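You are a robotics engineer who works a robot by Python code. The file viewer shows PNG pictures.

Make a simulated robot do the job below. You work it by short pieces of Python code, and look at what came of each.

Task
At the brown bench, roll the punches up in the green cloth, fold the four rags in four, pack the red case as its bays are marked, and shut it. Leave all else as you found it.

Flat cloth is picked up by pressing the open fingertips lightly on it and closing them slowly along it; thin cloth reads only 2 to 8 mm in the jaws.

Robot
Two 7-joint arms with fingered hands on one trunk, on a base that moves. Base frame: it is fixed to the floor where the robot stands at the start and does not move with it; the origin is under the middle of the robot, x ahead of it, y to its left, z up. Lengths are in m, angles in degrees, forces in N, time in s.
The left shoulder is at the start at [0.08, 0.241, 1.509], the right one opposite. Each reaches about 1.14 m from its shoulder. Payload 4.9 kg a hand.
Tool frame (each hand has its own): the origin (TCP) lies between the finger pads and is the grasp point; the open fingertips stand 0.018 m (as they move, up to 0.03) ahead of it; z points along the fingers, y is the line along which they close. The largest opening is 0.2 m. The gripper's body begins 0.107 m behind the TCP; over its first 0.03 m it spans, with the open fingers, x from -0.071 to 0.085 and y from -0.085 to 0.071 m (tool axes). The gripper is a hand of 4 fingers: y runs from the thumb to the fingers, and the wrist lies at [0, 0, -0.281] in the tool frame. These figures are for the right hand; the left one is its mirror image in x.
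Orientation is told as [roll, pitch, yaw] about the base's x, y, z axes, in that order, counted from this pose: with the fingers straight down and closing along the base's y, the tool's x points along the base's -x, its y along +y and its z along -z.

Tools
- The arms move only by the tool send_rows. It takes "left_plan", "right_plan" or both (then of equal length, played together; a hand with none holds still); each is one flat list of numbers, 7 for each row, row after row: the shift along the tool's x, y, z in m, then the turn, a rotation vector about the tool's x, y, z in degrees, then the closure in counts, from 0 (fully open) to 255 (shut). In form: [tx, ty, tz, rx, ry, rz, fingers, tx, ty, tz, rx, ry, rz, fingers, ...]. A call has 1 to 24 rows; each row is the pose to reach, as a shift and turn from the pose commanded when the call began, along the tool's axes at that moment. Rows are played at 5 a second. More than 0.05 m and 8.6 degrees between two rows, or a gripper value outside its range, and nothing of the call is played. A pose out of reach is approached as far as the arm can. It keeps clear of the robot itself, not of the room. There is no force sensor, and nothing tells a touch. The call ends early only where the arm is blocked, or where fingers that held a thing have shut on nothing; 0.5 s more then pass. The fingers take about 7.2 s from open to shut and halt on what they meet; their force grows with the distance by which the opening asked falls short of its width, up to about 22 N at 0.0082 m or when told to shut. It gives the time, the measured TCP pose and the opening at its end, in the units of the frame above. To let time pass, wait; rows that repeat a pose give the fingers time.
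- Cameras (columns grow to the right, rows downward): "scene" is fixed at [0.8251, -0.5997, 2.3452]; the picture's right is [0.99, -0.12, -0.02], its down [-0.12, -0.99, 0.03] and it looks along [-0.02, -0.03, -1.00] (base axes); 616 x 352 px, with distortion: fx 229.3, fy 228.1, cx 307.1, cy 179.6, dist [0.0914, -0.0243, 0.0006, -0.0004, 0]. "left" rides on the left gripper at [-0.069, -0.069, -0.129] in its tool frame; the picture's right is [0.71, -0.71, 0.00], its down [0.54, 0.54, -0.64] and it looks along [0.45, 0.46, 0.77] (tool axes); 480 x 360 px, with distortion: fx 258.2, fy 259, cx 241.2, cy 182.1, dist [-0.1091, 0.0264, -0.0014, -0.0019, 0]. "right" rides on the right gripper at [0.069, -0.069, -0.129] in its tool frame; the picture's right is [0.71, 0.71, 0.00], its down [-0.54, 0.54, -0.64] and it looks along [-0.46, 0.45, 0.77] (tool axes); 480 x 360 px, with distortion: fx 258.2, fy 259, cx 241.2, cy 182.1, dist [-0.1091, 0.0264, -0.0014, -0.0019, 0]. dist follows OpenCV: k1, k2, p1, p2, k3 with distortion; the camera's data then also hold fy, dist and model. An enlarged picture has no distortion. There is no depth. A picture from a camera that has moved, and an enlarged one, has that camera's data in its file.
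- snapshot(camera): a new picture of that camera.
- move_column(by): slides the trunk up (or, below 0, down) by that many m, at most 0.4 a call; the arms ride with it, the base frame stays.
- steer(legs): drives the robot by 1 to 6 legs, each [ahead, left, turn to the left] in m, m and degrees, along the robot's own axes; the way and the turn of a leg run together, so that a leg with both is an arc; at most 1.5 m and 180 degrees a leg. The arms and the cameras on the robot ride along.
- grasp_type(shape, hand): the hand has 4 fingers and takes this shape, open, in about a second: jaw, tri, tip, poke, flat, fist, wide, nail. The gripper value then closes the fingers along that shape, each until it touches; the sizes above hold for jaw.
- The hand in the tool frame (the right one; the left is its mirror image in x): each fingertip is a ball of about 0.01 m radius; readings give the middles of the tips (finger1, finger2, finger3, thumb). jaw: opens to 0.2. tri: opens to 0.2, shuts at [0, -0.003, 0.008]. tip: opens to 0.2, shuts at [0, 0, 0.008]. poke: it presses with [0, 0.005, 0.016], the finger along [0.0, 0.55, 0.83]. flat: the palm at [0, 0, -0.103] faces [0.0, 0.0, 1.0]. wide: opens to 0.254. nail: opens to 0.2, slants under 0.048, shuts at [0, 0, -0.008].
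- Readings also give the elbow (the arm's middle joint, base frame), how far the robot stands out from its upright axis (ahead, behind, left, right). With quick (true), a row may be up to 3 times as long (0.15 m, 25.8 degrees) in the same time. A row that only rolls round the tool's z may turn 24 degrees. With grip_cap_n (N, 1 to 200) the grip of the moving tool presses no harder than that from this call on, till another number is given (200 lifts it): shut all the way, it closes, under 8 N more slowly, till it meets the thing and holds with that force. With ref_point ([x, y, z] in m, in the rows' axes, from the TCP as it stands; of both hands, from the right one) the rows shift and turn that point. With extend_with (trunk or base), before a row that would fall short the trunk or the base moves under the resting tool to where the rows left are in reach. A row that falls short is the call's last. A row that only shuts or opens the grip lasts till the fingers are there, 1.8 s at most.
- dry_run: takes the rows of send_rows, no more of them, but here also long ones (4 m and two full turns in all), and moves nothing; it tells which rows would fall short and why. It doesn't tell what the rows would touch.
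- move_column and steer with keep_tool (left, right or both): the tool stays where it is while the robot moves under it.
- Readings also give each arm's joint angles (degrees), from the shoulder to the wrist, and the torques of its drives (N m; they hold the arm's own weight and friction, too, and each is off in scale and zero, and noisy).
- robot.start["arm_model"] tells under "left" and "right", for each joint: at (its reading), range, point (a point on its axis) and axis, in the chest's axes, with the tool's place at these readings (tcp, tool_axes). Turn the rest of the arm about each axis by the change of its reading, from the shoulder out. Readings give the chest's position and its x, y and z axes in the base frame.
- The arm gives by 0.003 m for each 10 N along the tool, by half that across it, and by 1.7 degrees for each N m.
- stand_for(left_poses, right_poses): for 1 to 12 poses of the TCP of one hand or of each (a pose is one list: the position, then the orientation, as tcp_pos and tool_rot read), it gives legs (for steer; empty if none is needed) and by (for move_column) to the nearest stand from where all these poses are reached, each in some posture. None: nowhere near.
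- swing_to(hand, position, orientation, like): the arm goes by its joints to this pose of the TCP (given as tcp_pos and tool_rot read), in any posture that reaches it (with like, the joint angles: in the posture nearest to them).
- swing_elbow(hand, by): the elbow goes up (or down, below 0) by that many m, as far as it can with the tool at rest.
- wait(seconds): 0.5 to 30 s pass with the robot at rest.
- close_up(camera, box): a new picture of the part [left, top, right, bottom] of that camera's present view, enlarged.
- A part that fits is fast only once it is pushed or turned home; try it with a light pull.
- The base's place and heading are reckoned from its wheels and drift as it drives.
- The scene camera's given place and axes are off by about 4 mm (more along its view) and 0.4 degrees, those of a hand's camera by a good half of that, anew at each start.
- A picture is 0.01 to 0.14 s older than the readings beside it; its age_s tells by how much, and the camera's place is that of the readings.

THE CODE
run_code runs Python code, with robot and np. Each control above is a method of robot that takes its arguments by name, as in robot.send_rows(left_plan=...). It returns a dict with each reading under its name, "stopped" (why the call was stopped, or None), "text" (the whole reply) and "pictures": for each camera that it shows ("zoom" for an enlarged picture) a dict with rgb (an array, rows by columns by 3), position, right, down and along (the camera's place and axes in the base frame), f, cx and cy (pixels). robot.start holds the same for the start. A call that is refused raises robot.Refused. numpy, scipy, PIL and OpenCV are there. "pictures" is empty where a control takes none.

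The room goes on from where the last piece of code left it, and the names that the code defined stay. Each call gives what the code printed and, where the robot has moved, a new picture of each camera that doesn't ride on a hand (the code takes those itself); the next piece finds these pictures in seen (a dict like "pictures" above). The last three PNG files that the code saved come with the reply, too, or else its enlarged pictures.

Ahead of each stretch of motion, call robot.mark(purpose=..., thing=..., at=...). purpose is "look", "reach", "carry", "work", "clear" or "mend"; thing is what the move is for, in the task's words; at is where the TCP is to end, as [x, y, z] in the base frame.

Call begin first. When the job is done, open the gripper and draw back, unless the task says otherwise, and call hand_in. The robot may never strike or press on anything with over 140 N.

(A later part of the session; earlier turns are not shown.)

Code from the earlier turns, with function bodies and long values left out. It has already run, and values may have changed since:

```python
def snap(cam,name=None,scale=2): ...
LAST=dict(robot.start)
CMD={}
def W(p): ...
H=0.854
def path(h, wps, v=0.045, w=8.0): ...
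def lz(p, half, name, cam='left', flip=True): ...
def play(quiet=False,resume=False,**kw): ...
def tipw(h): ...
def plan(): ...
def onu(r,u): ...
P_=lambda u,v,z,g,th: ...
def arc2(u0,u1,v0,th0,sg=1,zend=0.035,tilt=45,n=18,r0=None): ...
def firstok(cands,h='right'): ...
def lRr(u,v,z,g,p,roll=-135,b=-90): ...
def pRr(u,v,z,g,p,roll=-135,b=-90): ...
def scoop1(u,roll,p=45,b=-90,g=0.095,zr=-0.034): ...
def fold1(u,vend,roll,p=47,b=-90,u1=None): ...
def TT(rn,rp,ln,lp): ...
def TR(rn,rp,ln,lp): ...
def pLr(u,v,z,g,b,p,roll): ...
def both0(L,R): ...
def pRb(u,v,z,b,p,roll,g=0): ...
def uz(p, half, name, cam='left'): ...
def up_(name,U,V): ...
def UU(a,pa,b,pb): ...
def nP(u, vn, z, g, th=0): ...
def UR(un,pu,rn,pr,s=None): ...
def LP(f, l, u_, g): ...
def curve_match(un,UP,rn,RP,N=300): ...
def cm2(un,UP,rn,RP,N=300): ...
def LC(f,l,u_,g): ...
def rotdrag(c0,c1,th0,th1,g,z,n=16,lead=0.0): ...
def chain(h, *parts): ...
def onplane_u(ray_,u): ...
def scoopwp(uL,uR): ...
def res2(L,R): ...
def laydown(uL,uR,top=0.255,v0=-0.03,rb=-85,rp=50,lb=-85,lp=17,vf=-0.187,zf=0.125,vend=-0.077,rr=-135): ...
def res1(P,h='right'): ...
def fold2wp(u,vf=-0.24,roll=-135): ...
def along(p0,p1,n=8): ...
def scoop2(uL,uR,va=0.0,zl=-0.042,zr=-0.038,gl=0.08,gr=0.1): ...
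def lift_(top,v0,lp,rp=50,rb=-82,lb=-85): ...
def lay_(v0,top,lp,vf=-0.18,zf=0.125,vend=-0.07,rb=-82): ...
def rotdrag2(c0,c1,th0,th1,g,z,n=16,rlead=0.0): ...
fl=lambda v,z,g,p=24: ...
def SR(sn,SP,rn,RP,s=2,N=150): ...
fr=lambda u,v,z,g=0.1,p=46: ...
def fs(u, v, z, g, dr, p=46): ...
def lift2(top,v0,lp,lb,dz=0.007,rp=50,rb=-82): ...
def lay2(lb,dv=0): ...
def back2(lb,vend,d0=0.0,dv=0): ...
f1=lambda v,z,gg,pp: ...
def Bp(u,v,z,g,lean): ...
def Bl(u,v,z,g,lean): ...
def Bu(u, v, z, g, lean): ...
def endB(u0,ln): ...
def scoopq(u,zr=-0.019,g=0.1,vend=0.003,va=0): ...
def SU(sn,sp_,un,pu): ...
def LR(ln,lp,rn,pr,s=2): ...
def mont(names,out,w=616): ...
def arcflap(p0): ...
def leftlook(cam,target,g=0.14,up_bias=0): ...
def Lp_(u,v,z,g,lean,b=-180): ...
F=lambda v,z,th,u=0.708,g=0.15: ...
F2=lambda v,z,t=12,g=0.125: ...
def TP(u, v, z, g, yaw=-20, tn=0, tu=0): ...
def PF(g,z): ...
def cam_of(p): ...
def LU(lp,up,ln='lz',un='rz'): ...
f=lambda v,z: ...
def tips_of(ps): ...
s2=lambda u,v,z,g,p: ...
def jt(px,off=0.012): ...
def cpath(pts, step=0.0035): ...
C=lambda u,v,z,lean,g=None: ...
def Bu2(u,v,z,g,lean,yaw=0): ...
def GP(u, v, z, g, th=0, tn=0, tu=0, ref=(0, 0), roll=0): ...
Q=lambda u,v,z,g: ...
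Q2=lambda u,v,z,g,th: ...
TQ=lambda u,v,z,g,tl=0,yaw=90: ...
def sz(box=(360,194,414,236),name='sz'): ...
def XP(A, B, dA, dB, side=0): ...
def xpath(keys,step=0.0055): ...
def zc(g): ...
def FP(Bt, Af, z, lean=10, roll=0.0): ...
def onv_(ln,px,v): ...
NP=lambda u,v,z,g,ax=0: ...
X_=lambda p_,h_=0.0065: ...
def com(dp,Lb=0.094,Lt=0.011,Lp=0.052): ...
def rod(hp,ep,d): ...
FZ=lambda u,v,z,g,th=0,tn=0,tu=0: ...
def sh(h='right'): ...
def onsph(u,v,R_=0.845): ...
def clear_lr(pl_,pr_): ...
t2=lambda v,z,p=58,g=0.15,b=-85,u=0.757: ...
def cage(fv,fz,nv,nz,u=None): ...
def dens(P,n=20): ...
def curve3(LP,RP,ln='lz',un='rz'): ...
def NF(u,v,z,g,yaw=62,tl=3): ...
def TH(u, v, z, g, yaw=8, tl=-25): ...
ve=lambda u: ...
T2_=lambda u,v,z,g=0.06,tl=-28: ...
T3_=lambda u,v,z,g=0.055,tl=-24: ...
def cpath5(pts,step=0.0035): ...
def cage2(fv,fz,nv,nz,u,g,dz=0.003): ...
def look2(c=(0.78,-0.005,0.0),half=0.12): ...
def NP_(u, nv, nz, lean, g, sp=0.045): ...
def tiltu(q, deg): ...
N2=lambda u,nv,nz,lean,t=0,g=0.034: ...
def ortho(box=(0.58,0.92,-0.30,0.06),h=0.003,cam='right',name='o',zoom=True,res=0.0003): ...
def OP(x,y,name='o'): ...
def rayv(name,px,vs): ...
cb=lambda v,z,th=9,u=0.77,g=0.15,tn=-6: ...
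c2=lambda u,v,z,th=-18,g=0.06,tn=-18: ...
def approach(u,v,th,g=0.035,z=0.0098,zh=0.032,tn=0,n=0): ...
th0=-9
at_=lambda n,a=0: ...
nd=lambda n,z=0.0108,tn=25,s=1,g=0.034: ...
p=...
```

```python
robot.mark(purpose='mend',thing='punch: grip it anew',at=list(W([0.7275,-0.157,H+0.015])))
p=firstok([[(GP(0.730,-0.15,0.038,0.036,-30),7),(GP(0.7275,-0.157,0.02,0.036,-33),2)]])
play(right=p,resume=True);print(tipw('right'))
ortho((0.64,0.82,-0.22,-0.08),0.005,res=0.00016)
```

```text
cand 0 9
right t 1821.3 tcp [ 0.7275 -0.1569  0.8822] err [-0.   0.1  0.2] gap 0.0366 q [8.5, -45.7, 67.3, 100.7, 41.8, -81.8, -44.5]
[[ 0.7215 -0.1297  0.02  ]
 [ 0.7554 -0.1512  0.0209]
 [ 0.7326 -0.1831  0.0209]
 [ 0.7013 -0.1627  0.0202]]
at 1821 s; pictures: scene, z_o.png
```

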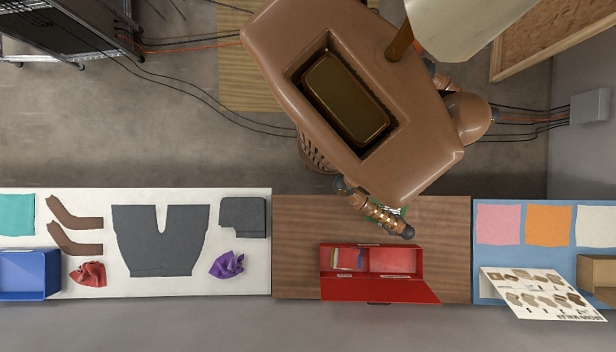

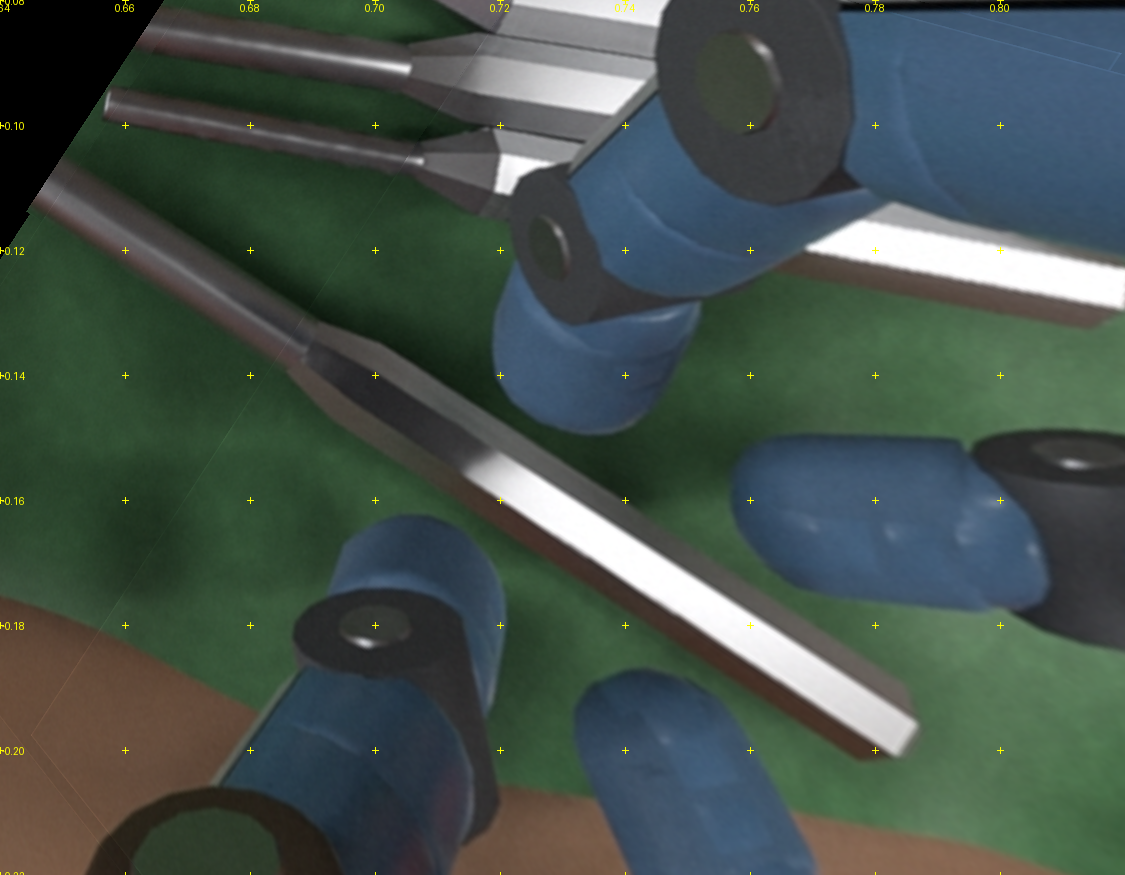

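```python
play(right=path('right',[(GP(0.7275,-0.157,0.0062,0.035,-33),3)]),resume=True,quiet=True);print(tipw('right'))
play(right=[GP(0.7275,-0.157,0.0062,0.0,-33)],grip_cap_n=11);print(tipw('right'))
robot.mark(purpose='carry',thing='punch on to the middle of the green cloth',at=list(W([0.751,-0.09,H+0.027])))
p=firstok([[(GP(0.728,-0.156,0.016,0.0,-33),2),(GP(0.731,-0.148,0.027,0.0,-29),3),(GP(*at_(0.002,-0.005),0.027,0.0,th0),7)]])
play(right=p);print(tipw('right'))
lz([0.76,-0.09,H+0.015],0.12,'lz');ortho((0.64,0.86,-0.17,-0.02),0.01,res=0.00018)
```

```text
[[ 0.7215 -0.13    0.0074]
 [ 0.7535 -0.1519  0.0088]
 [ 0.7326 -0.1831  0.0081]
 [ 0.7013 -0.1627  0.0074]]
right t 1823.7 tcp [ 0.7275 -0.1568  0.8701] err [0.1 0.2 1.9] gap 0.0222 q [8.2, -45.1, 66.9, 99.0, 41.3, -80.4, -45.0]
[[ 0.7278 -0.1402  0.0104]
 [ 0.743  -0.1498  0.0109]
 [ 0.7263 -0.1708  0.0123]
 [ 0.7105 -0.1602  0.0087]]
cand 0 12
STOPPED: stopped in row 11 (right hand): the held thing left the tool; the commanded pose is now the measured one
stopped in row 11 (right hand): the held thing left the tool; the commanded pose is now the measured one
Traceback (most recent call last):
  File "code730", line 5, in <module>
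    play(right=p);print(tipw('right'))
    ~~~~^^^^^^^^^
  File "code155", line 15, in play
    raise Halt(r['stopped'])
Halt: stopped in row 11 (right hand): the held thing left the tool; the commanded pose is now the measured one
at 1826 s; pictures: scene
```

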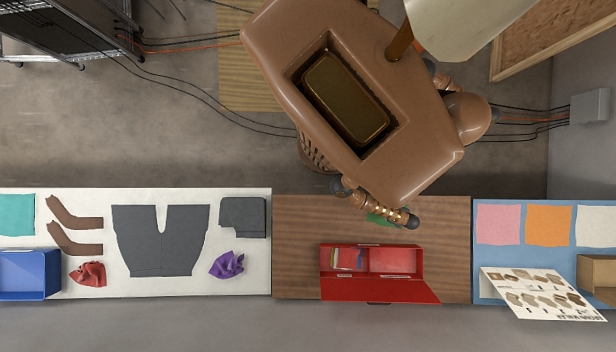

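```python
print(tipw('right'),LAST['right_finger_gap'])
lz([0.75,-0.12,H+0.01],0.13,'lz');ortho((0.62,0.88,-0.24,-0.02),0.005,res=0.00022)
```

```text
[[ 0.7413 -0.0939  0.0243]
 [ 0.7579 -0.098   0.0246]
 [ 0.7535 -0.1141  0.0252]
 [ 0.7377 -0.1096  0.0245]] 0.0
at 1826 s; pictures: z_lz.png, z_o.png
```

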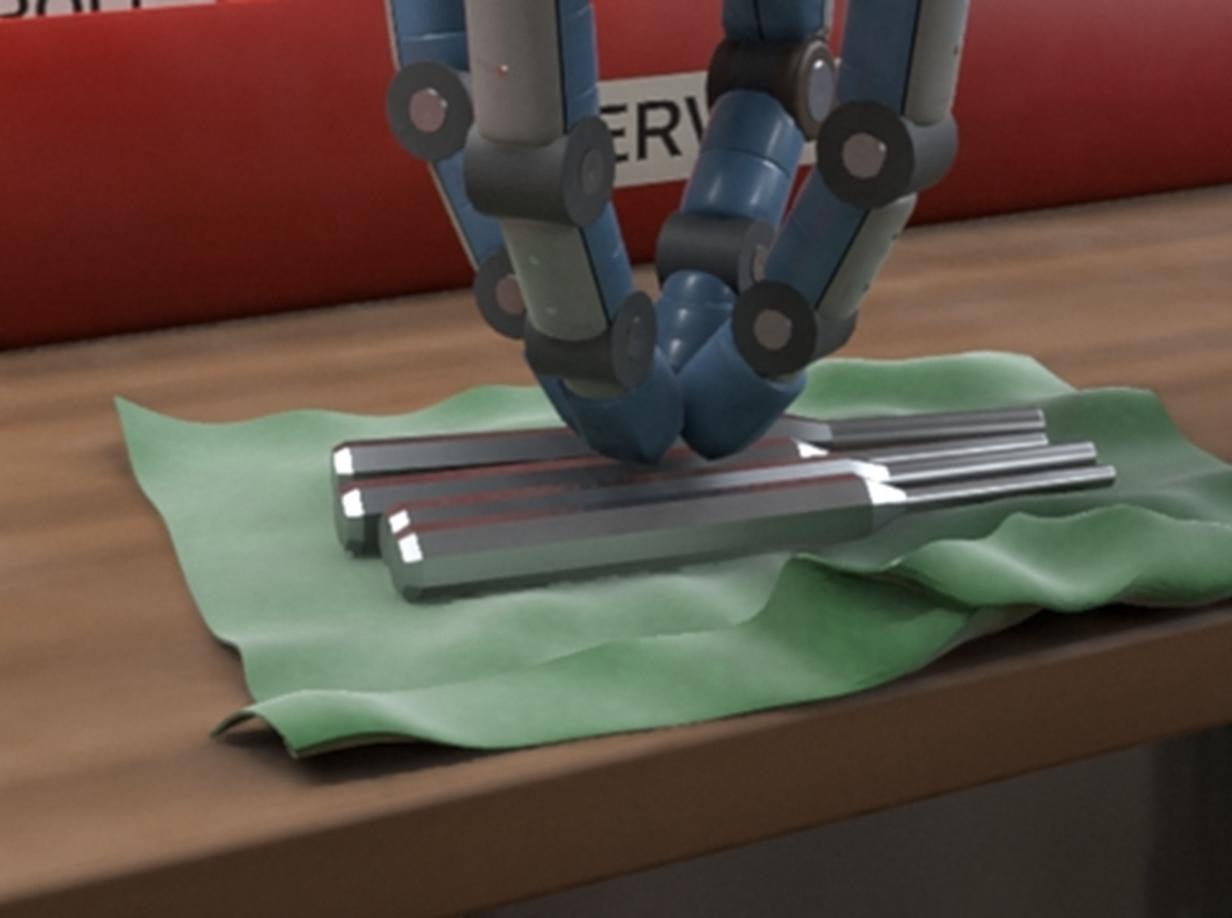

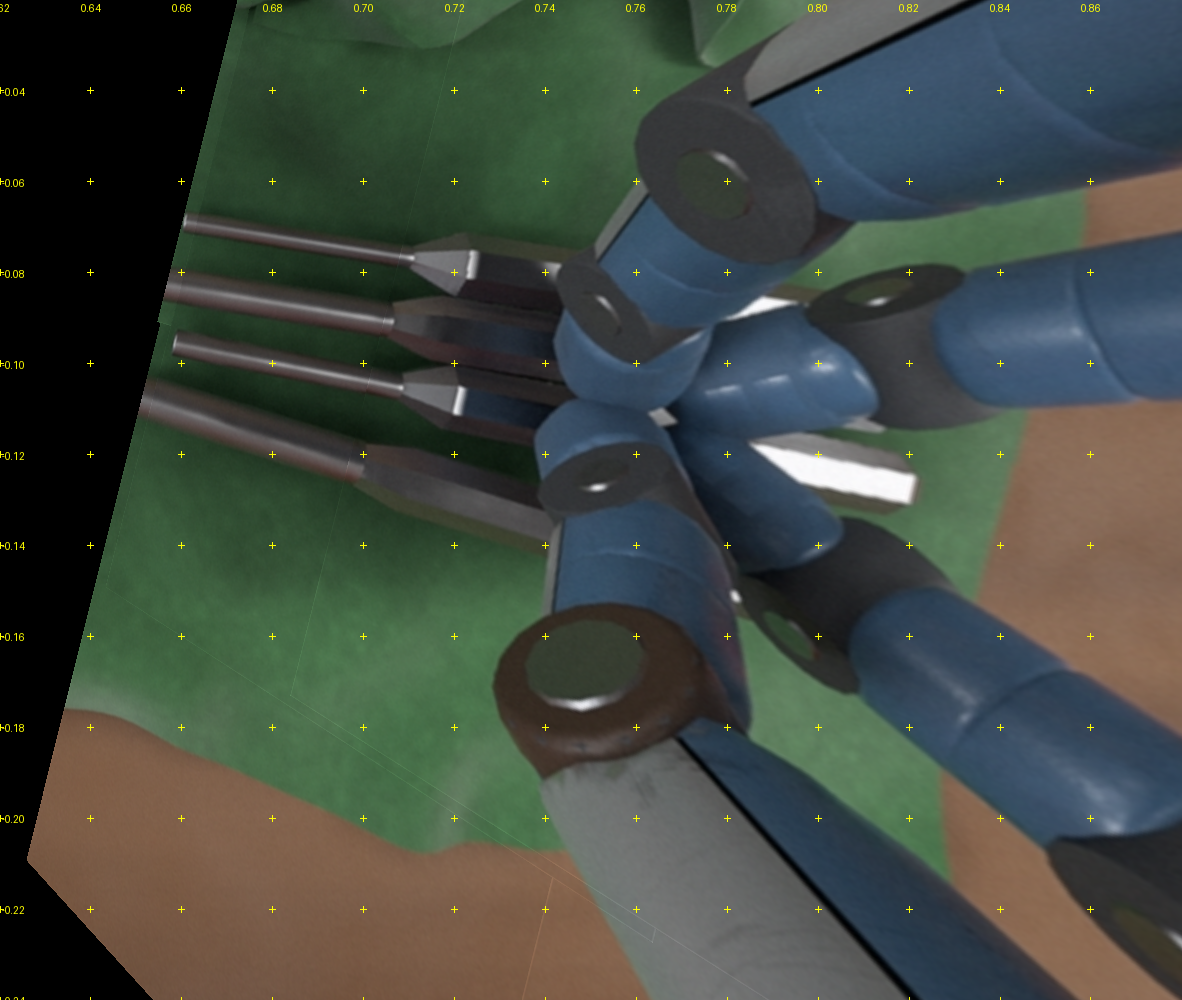

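```python
thB_=-11;nB=np.array([0.187,0.982]);Bp=np.array([0.739,-0.1092])
gq=lambda n,z,g=0.031:GP(*(Bp+nB*n),z,g,thB_,0,0,(0,1))
p=firstok([[(gq(-0.008,0.034,0.02),4),(gq(-0.0105,0.0225),2),(gq(-0.0135,0.015),2),(gq(-0.018,0.0088),2)]])
play(right=p,resume=True);print(tipw('right'))
ortho((0.64,0.84,-0.20,-0.06),0.005,res=0.00017)
```

```text
cand 0 10
right t 1828.7 tcp [ 0.7328 -0.1432  0.8785] err [0.6 1.  7.7] gap 0.0315 q [4.9, -50.7, 63.1, 101.1, 45.3, -77.6, -60.6]
[[ 0.7227 -0.1287  0.0209]
 [ 0.7541 -0.1296  0.0161]
 [ 0.7462 -0.1637  0.0161]
 [ 0.7113 -0.1569  0.0165]]
at 1829 s; pictures: scene, z_o.png
```

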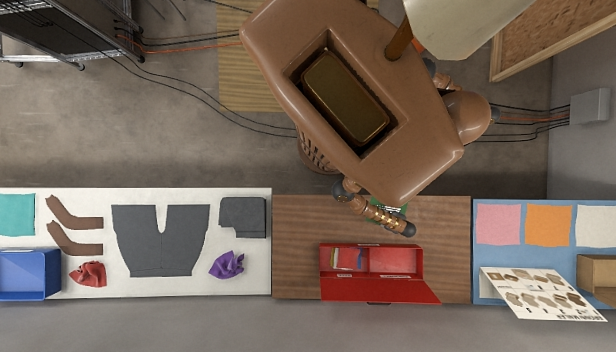

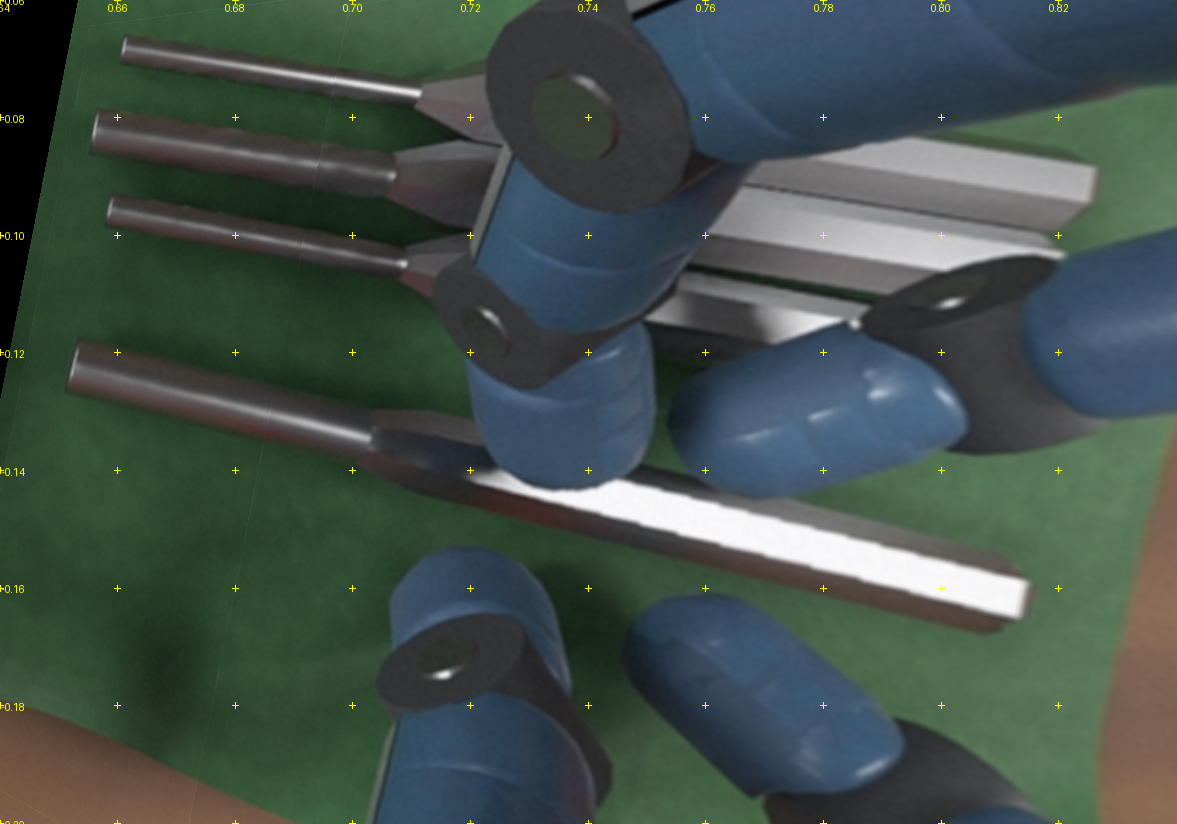

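```python
p=firstok([[(GP(0.734,-0.143,0.024,0.029,-12),2),(GP(0.7405,-0.1425,0.023,0.029,-14),1),(GP(0.7405,-0.1425,0.0075,0.029,-14),4)]])
play(right=p,resume=True);print(tipw('right'))
ortho((0.64,0.84,-0.20,-0.06),0.005,res=0.00017);lz([0.75,-0.13,H+0.01],0.11,'lz')
```

```text
cand 0 7
right t 1830.5 tcp [ 0.7403 -0.1427  0.8702] err [-0.2 -0.2  0.7] gap 0.0288 q [4.9, -49.4, 63.1, 100.4, 44.2, -77.3, -57.8]
[[ 0.7276 -0.123   0.0081]
 [ 0.7603 -0.1302  0.0078]
 [ 0.7529 -0.1636  0.0084]
 [ 0.7202 -0.1549  0.0079]]
at 1831 s; pictures: scene, z_o.png, z_lz.png
```

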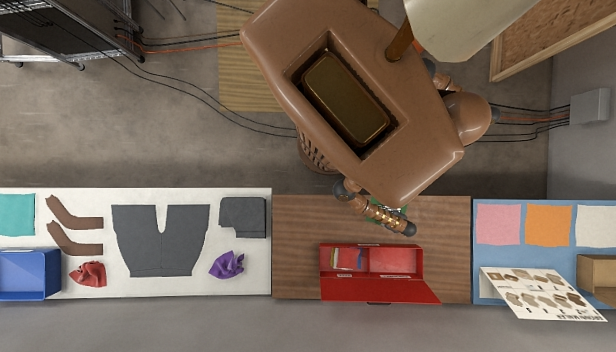

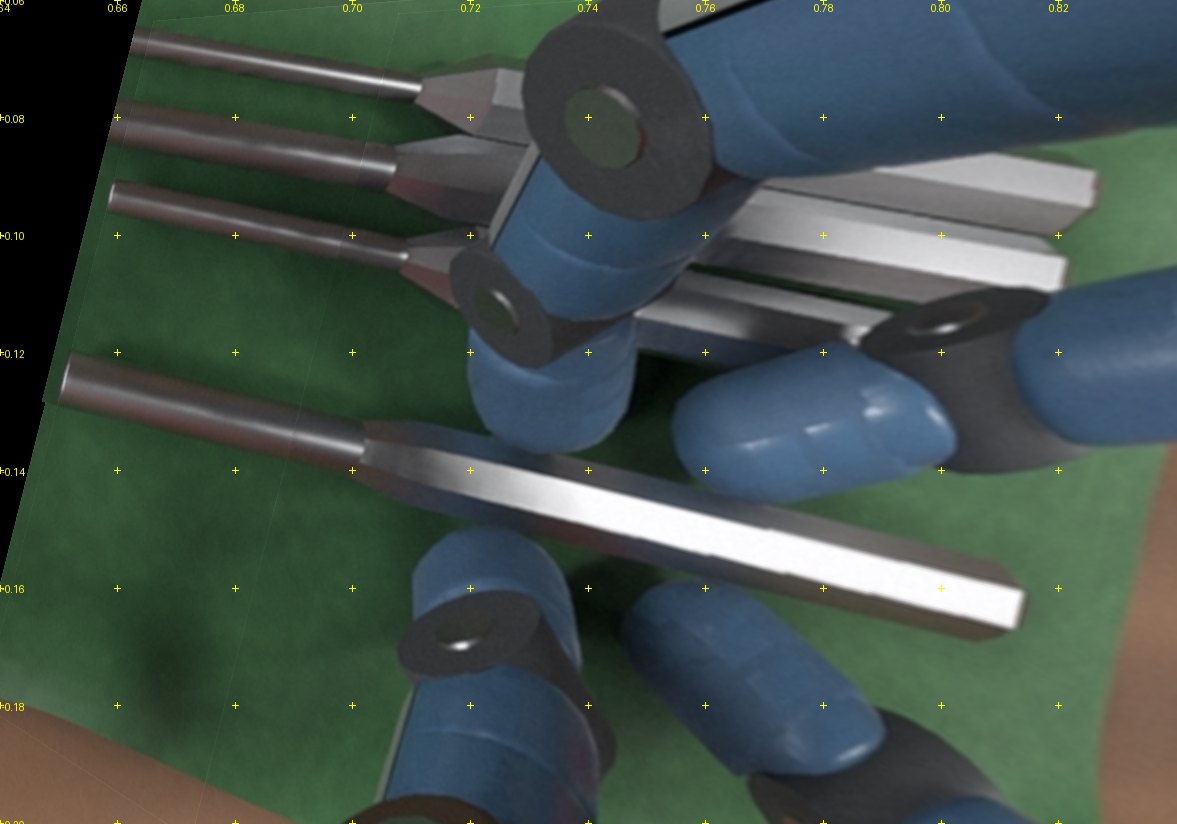

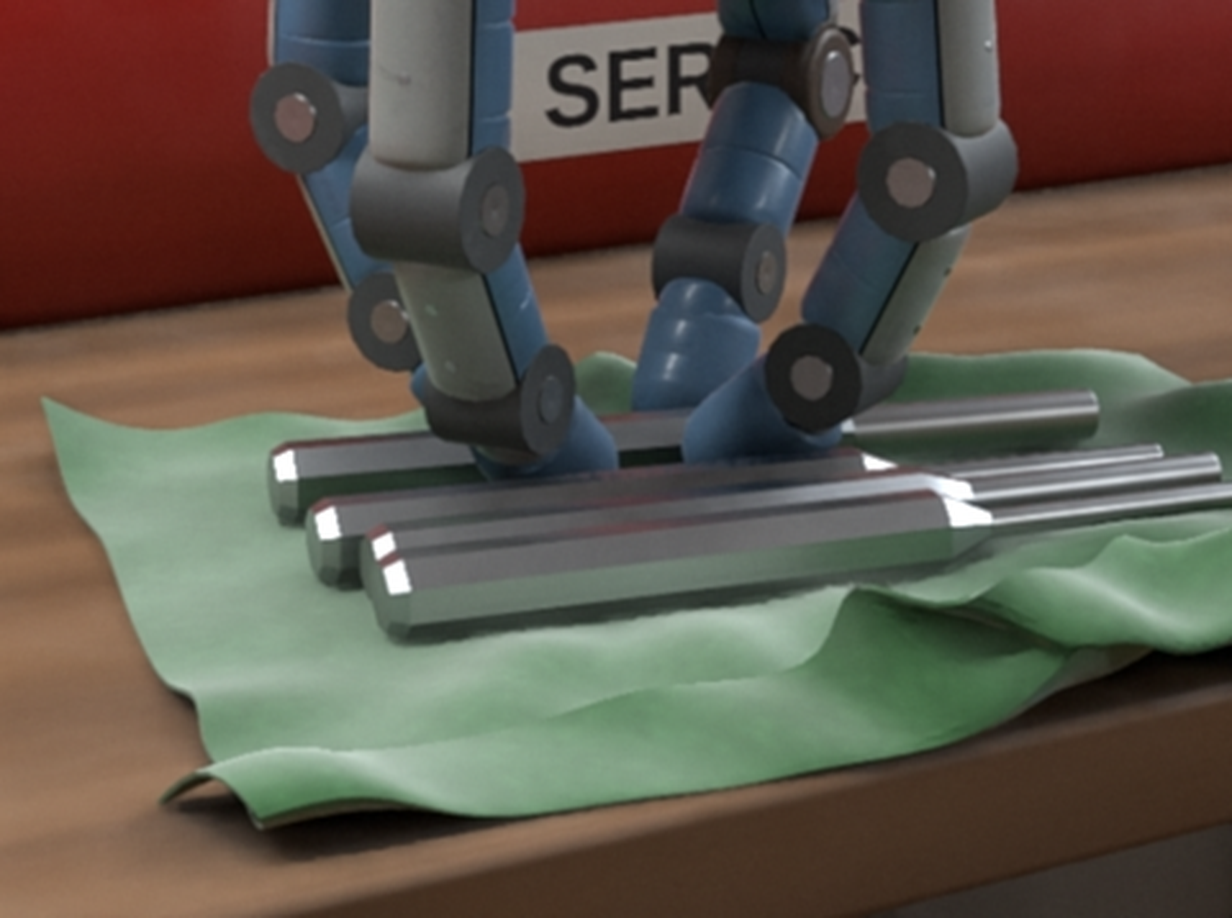

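```python
play(right=[GP(0.7405,-0.143,0.007,0.0,-14)],grip_cap_n=12);print(tipw('right'))
p=path('right',[(GP(0.7405,-0.143,0.024,0.0,-13),4)])
play(right=p);print(tipw('right'))
lz([0.75,-0.13,H+0.02],0.11,'lz');ortho((0.64,0.84,-0.20,-0.06),0.02,res=0.00017,zoom=False)
```

```text
right t 1831.6 tcp [ 0.7404 -0.1429  0.8713] err [-0.1  0.1  2.3] gap 0.021 q [4.9, -49.4, 63.2, 100.5, 44.2, -77.4, -57.7]
[[ 0.7353 -0.1272  0.0111]
 [ 0.7514 -0.1319  0.0108]
 [ 0.7445 -0.1576  0.0119]
 [ 0.7269 -0.1515  0.0103]]
right t 1832.9 tcp [ 0.7408 -0.1431  0.8859] err [ 0.3 -0.1 -0.1] gap 0.0201 q [5.1, -50.5, 63.3, 102.8, 44.4, -78.5, -57.5]
[[ 0.7353 -0.1286  0.0259]
 [ 0.7517 -0.132   0.0253]
 [ 0.7458 -0.1588  0.0254]
 [ 0.7283 -0.1515  0.0267]]
at 1833 s; pictures: scene, z_lz.png, z_o.png
```

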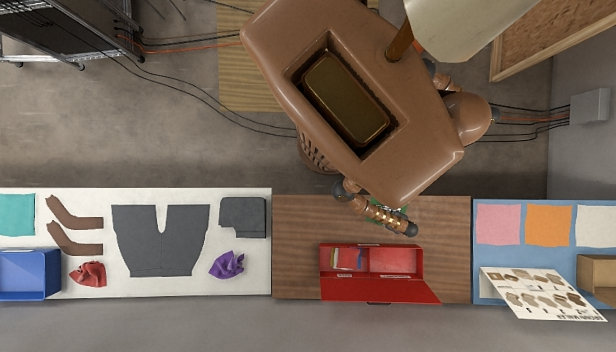

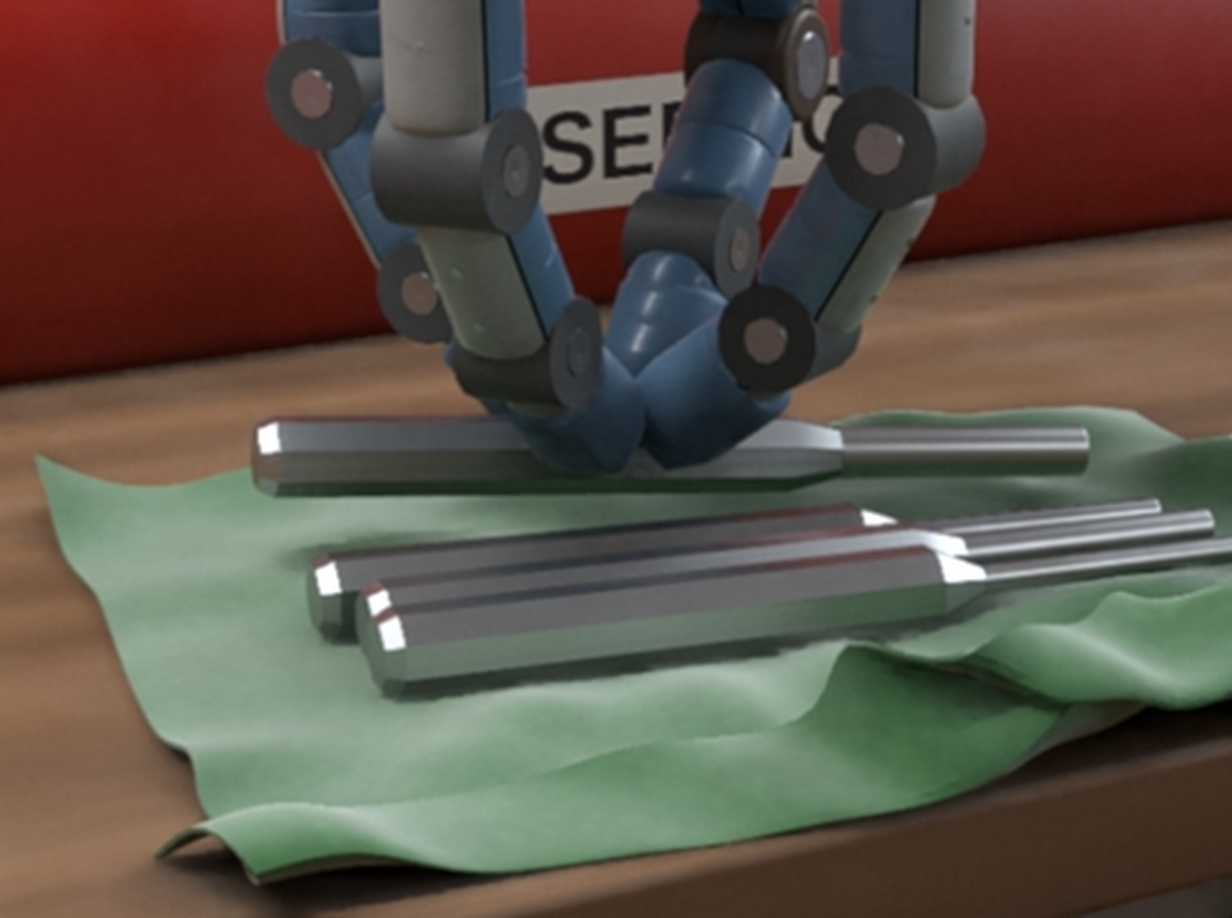

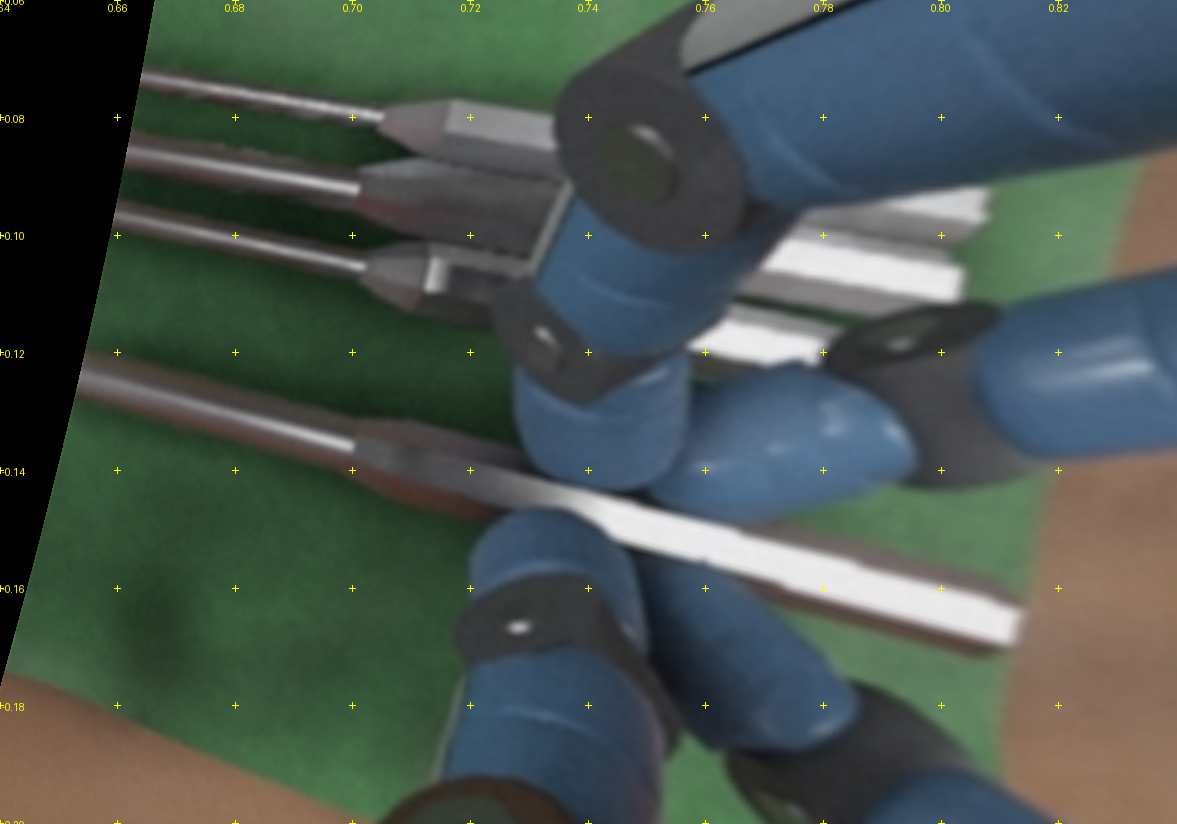

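```python
p=path('right',[(GP(0.742,-0.137,0.029,0.0,-12,0,7),1),(GP(0.748,-0.088,0.029,0.0,-7,0,9),3),(GP(0.748,-0.085,0.0225,0.0,-7,0,5),2)])
play(right=p);print(tipw('right'))
lz([0.75,-0.10,H+0.015],0.11,'lz');ortho((0.64,0.84,-0.16,-0.02),0.012,res=0.00017)
```

```text
right t 1834.6 tcp [ 0.7484 -0.0865  0.8908] err [-0.5 -1.4  6.3] gap 0.0201 q [3.2, -51.5, 57.9, 108.6, 41.1, -83.7, -53.9]
[[ 0.7421 -0.0779  0.0354]
 [ 0.7573 -0.0742  0.0295]
 [ 0.7526 -0.0996  0.0314]
 [ 0.7383 -0.0934  0.0332]]
at 1835 s; pictures: scene, z_lz.png, z_o.png
```

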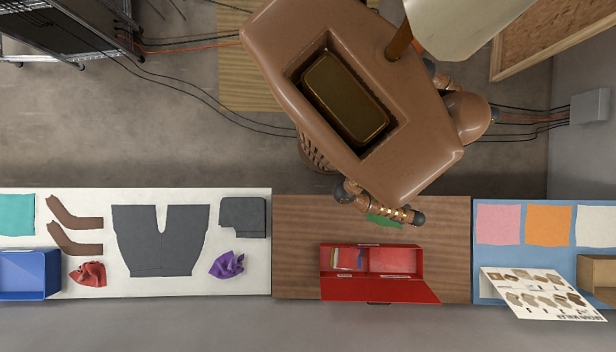

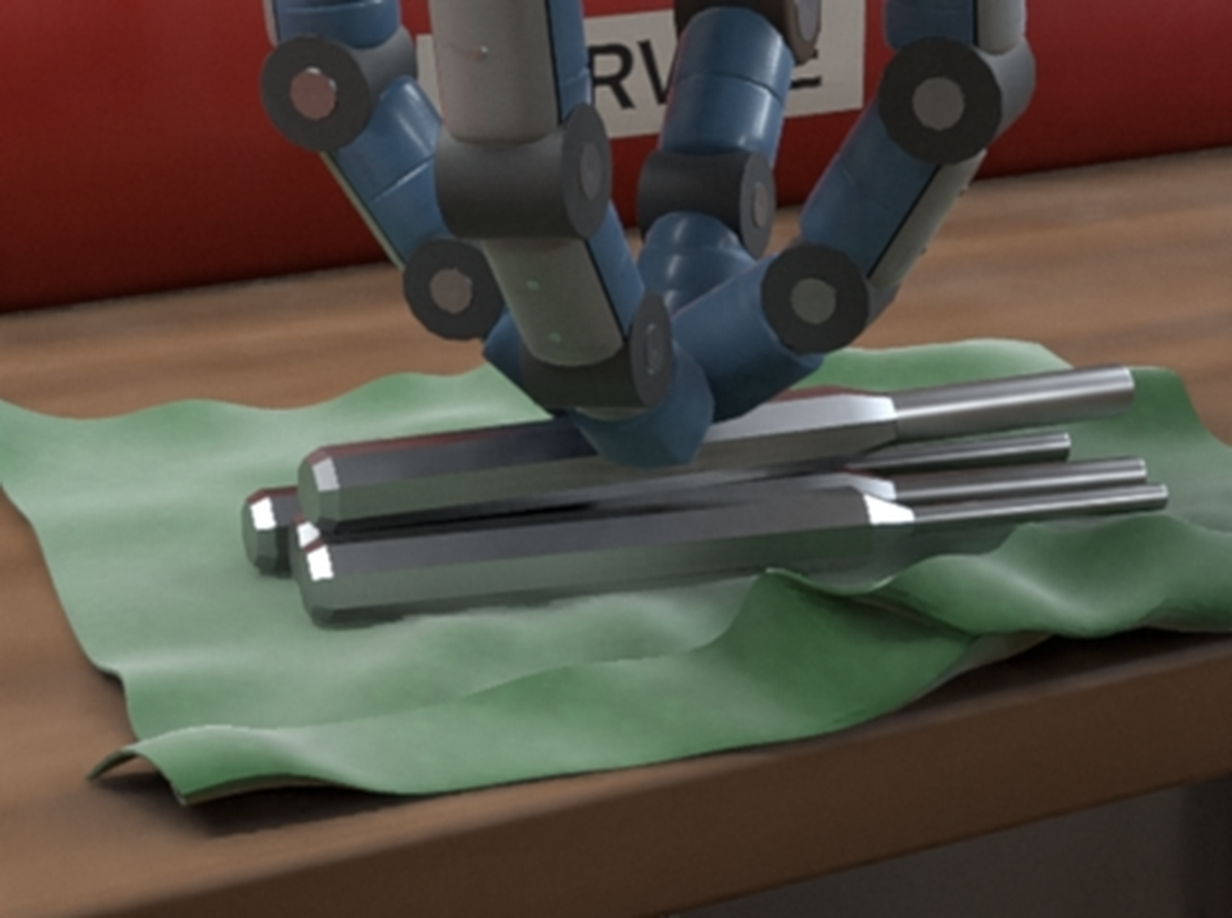

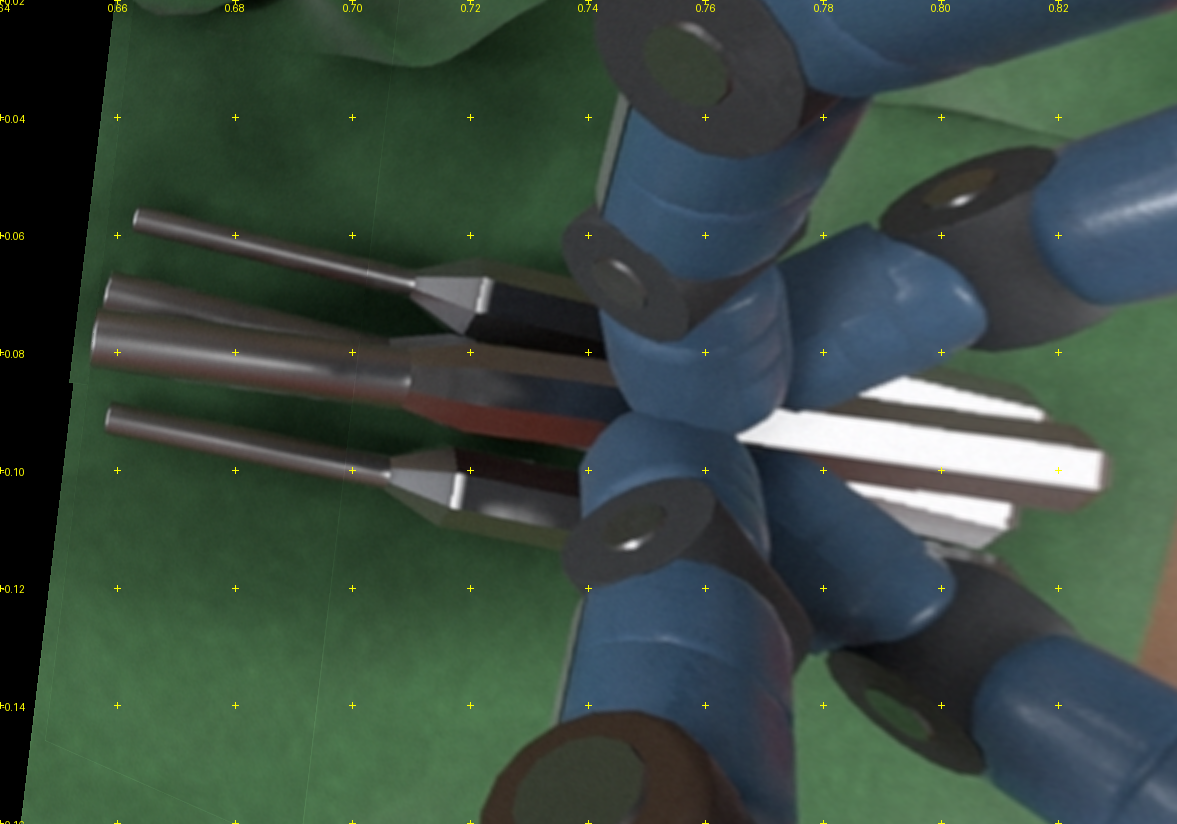

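```python
p=path('right',[(GP(0.748,-0.0855,0.028,0.0,-7,0,3),1),(GP(0.749,-0.0795,0.0275,0.0,-12.5,0,1),3),(GP(0.749,-0.0795,0.0255,0.0,-12.5,0,0),1)])
play(right=p,resume=True);print(tipw('right'))
ortho((0.64,0.84,-0.16,-0.02),0.012,res=0.00017);lz([0.75,-0.10,H+0.015],0.11,'lz')
```

```text
right t 1836.0 tcp [ 0.7485 -0.0794  0.8874] err [-0.4  0.1 -0.1] gap 0.0123 q [9.4, -49.9, 56.4, 110.3, 40.1, -80.0, -52.2]
[[ 0.7395 -0.0657  0.0252]
 [ 0.7611 -0.0716  0.0258]
 [ 0.7577 -0.0926  0.0251]
 [ 0.7356 -0.0879  0.0255]]
at 1836 s; pictures: scene, z_o.png, z_lz.png
```

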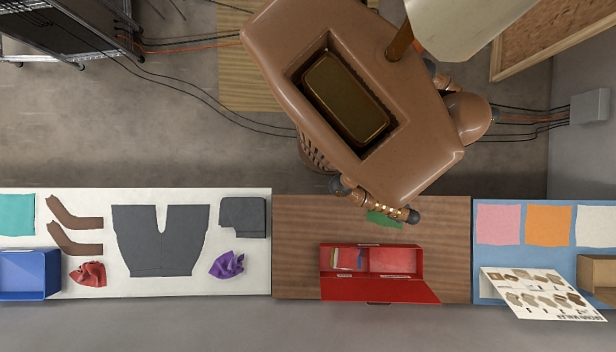

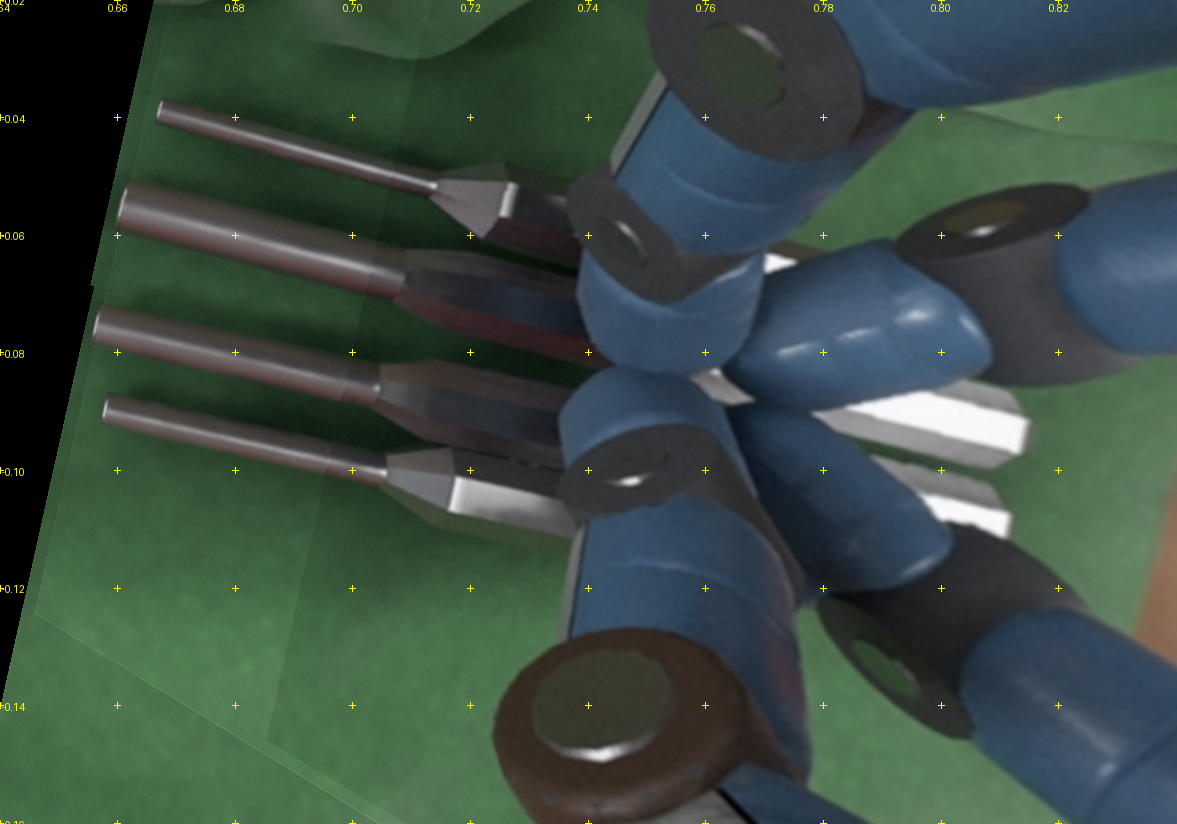

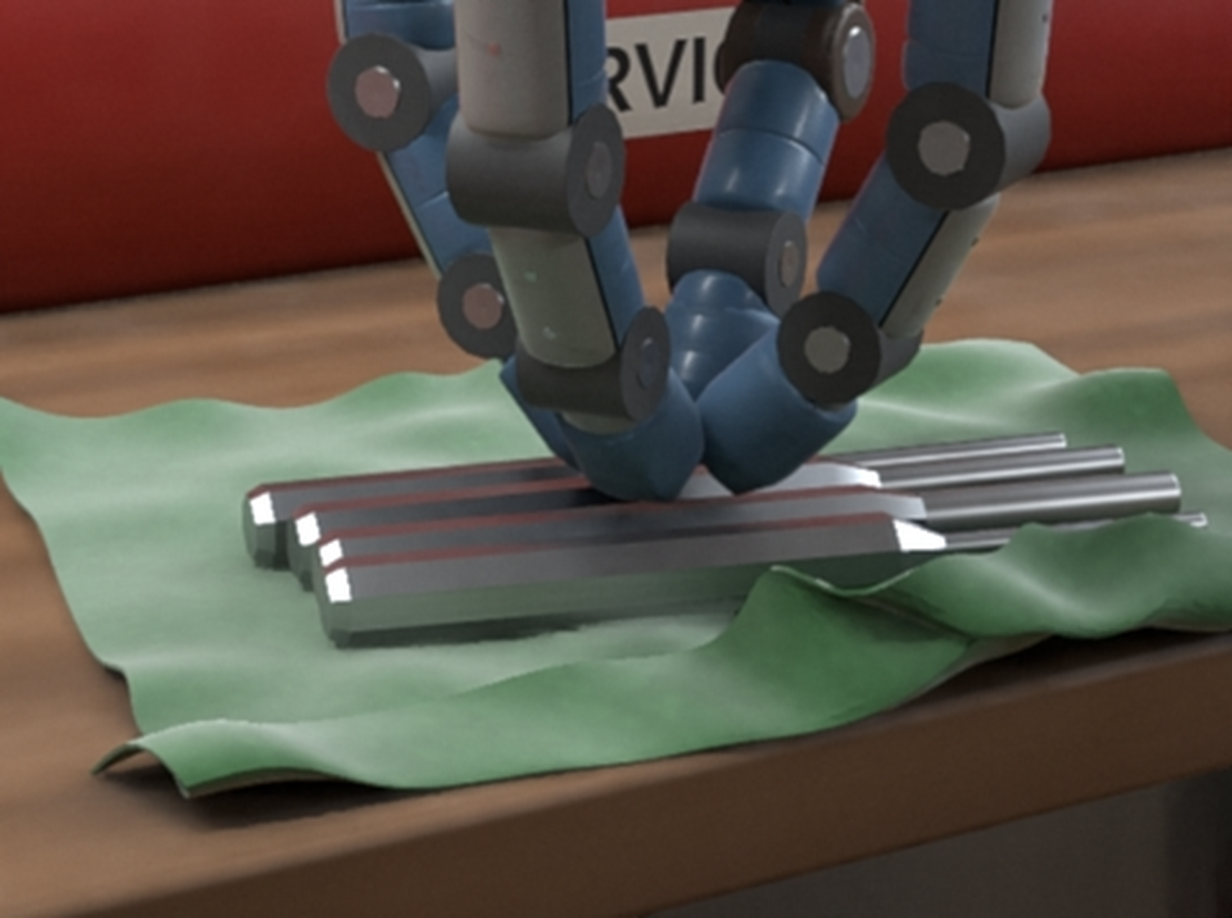

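```python
robot.mark(purpose='work',thing='punches: push them together on the cloth',at=list(W([0.76,-0.07,H+0.025])))
p=firstok([[(GP(0.752,-0.07,0.034,0.025,-12,6),2),(nd(0.054,0.03,24,1,0.034),3),(nd(0.052,0.0112,25),3),(nd(0.036,0.0112,25),3)]])
play(right=p,resume=True);print(tipw('right'))
p=firstok([[(nd(0.040,0.032,20),2),(GP(0.745,-0.03,0.075,0.03,-5,0),4)]])
play(right=p,resume=True)
ortho((0.62,0.90,-0.16,0.04),0.005,res=0.00023);lz([0.76,-0.05,H+0.01],0.14,'lz')
```

```text
cand 0 11
right t 1838.8 tcp [ 0.7611 -0.0701  0.8809] err [0.7 0.7 0.5] gap 0.033 q [9.9, -48.6, 40.9, 116.7, 5.0, -80.9, -35.7]
[[ 0.7449 -0.0528  0.0114]
 [ 0.7821 -0.0592  0.0112]
 [ 0.7769 -0.0936  0.027 ]
 [ 0.7399 -0.0872  0.0272]]
cand 0 6
right t 1840.6 tcp [ 0.7451 -0.0301  0.9379] err [ 0.1 -0.1  0.9] gap 0.0297 q [14.1, -52.1, 53.2, 122.0, 39.2, -85.5, -54.7]
at 1841 s; pictures: scene, z_o.png, z_lz.png
```

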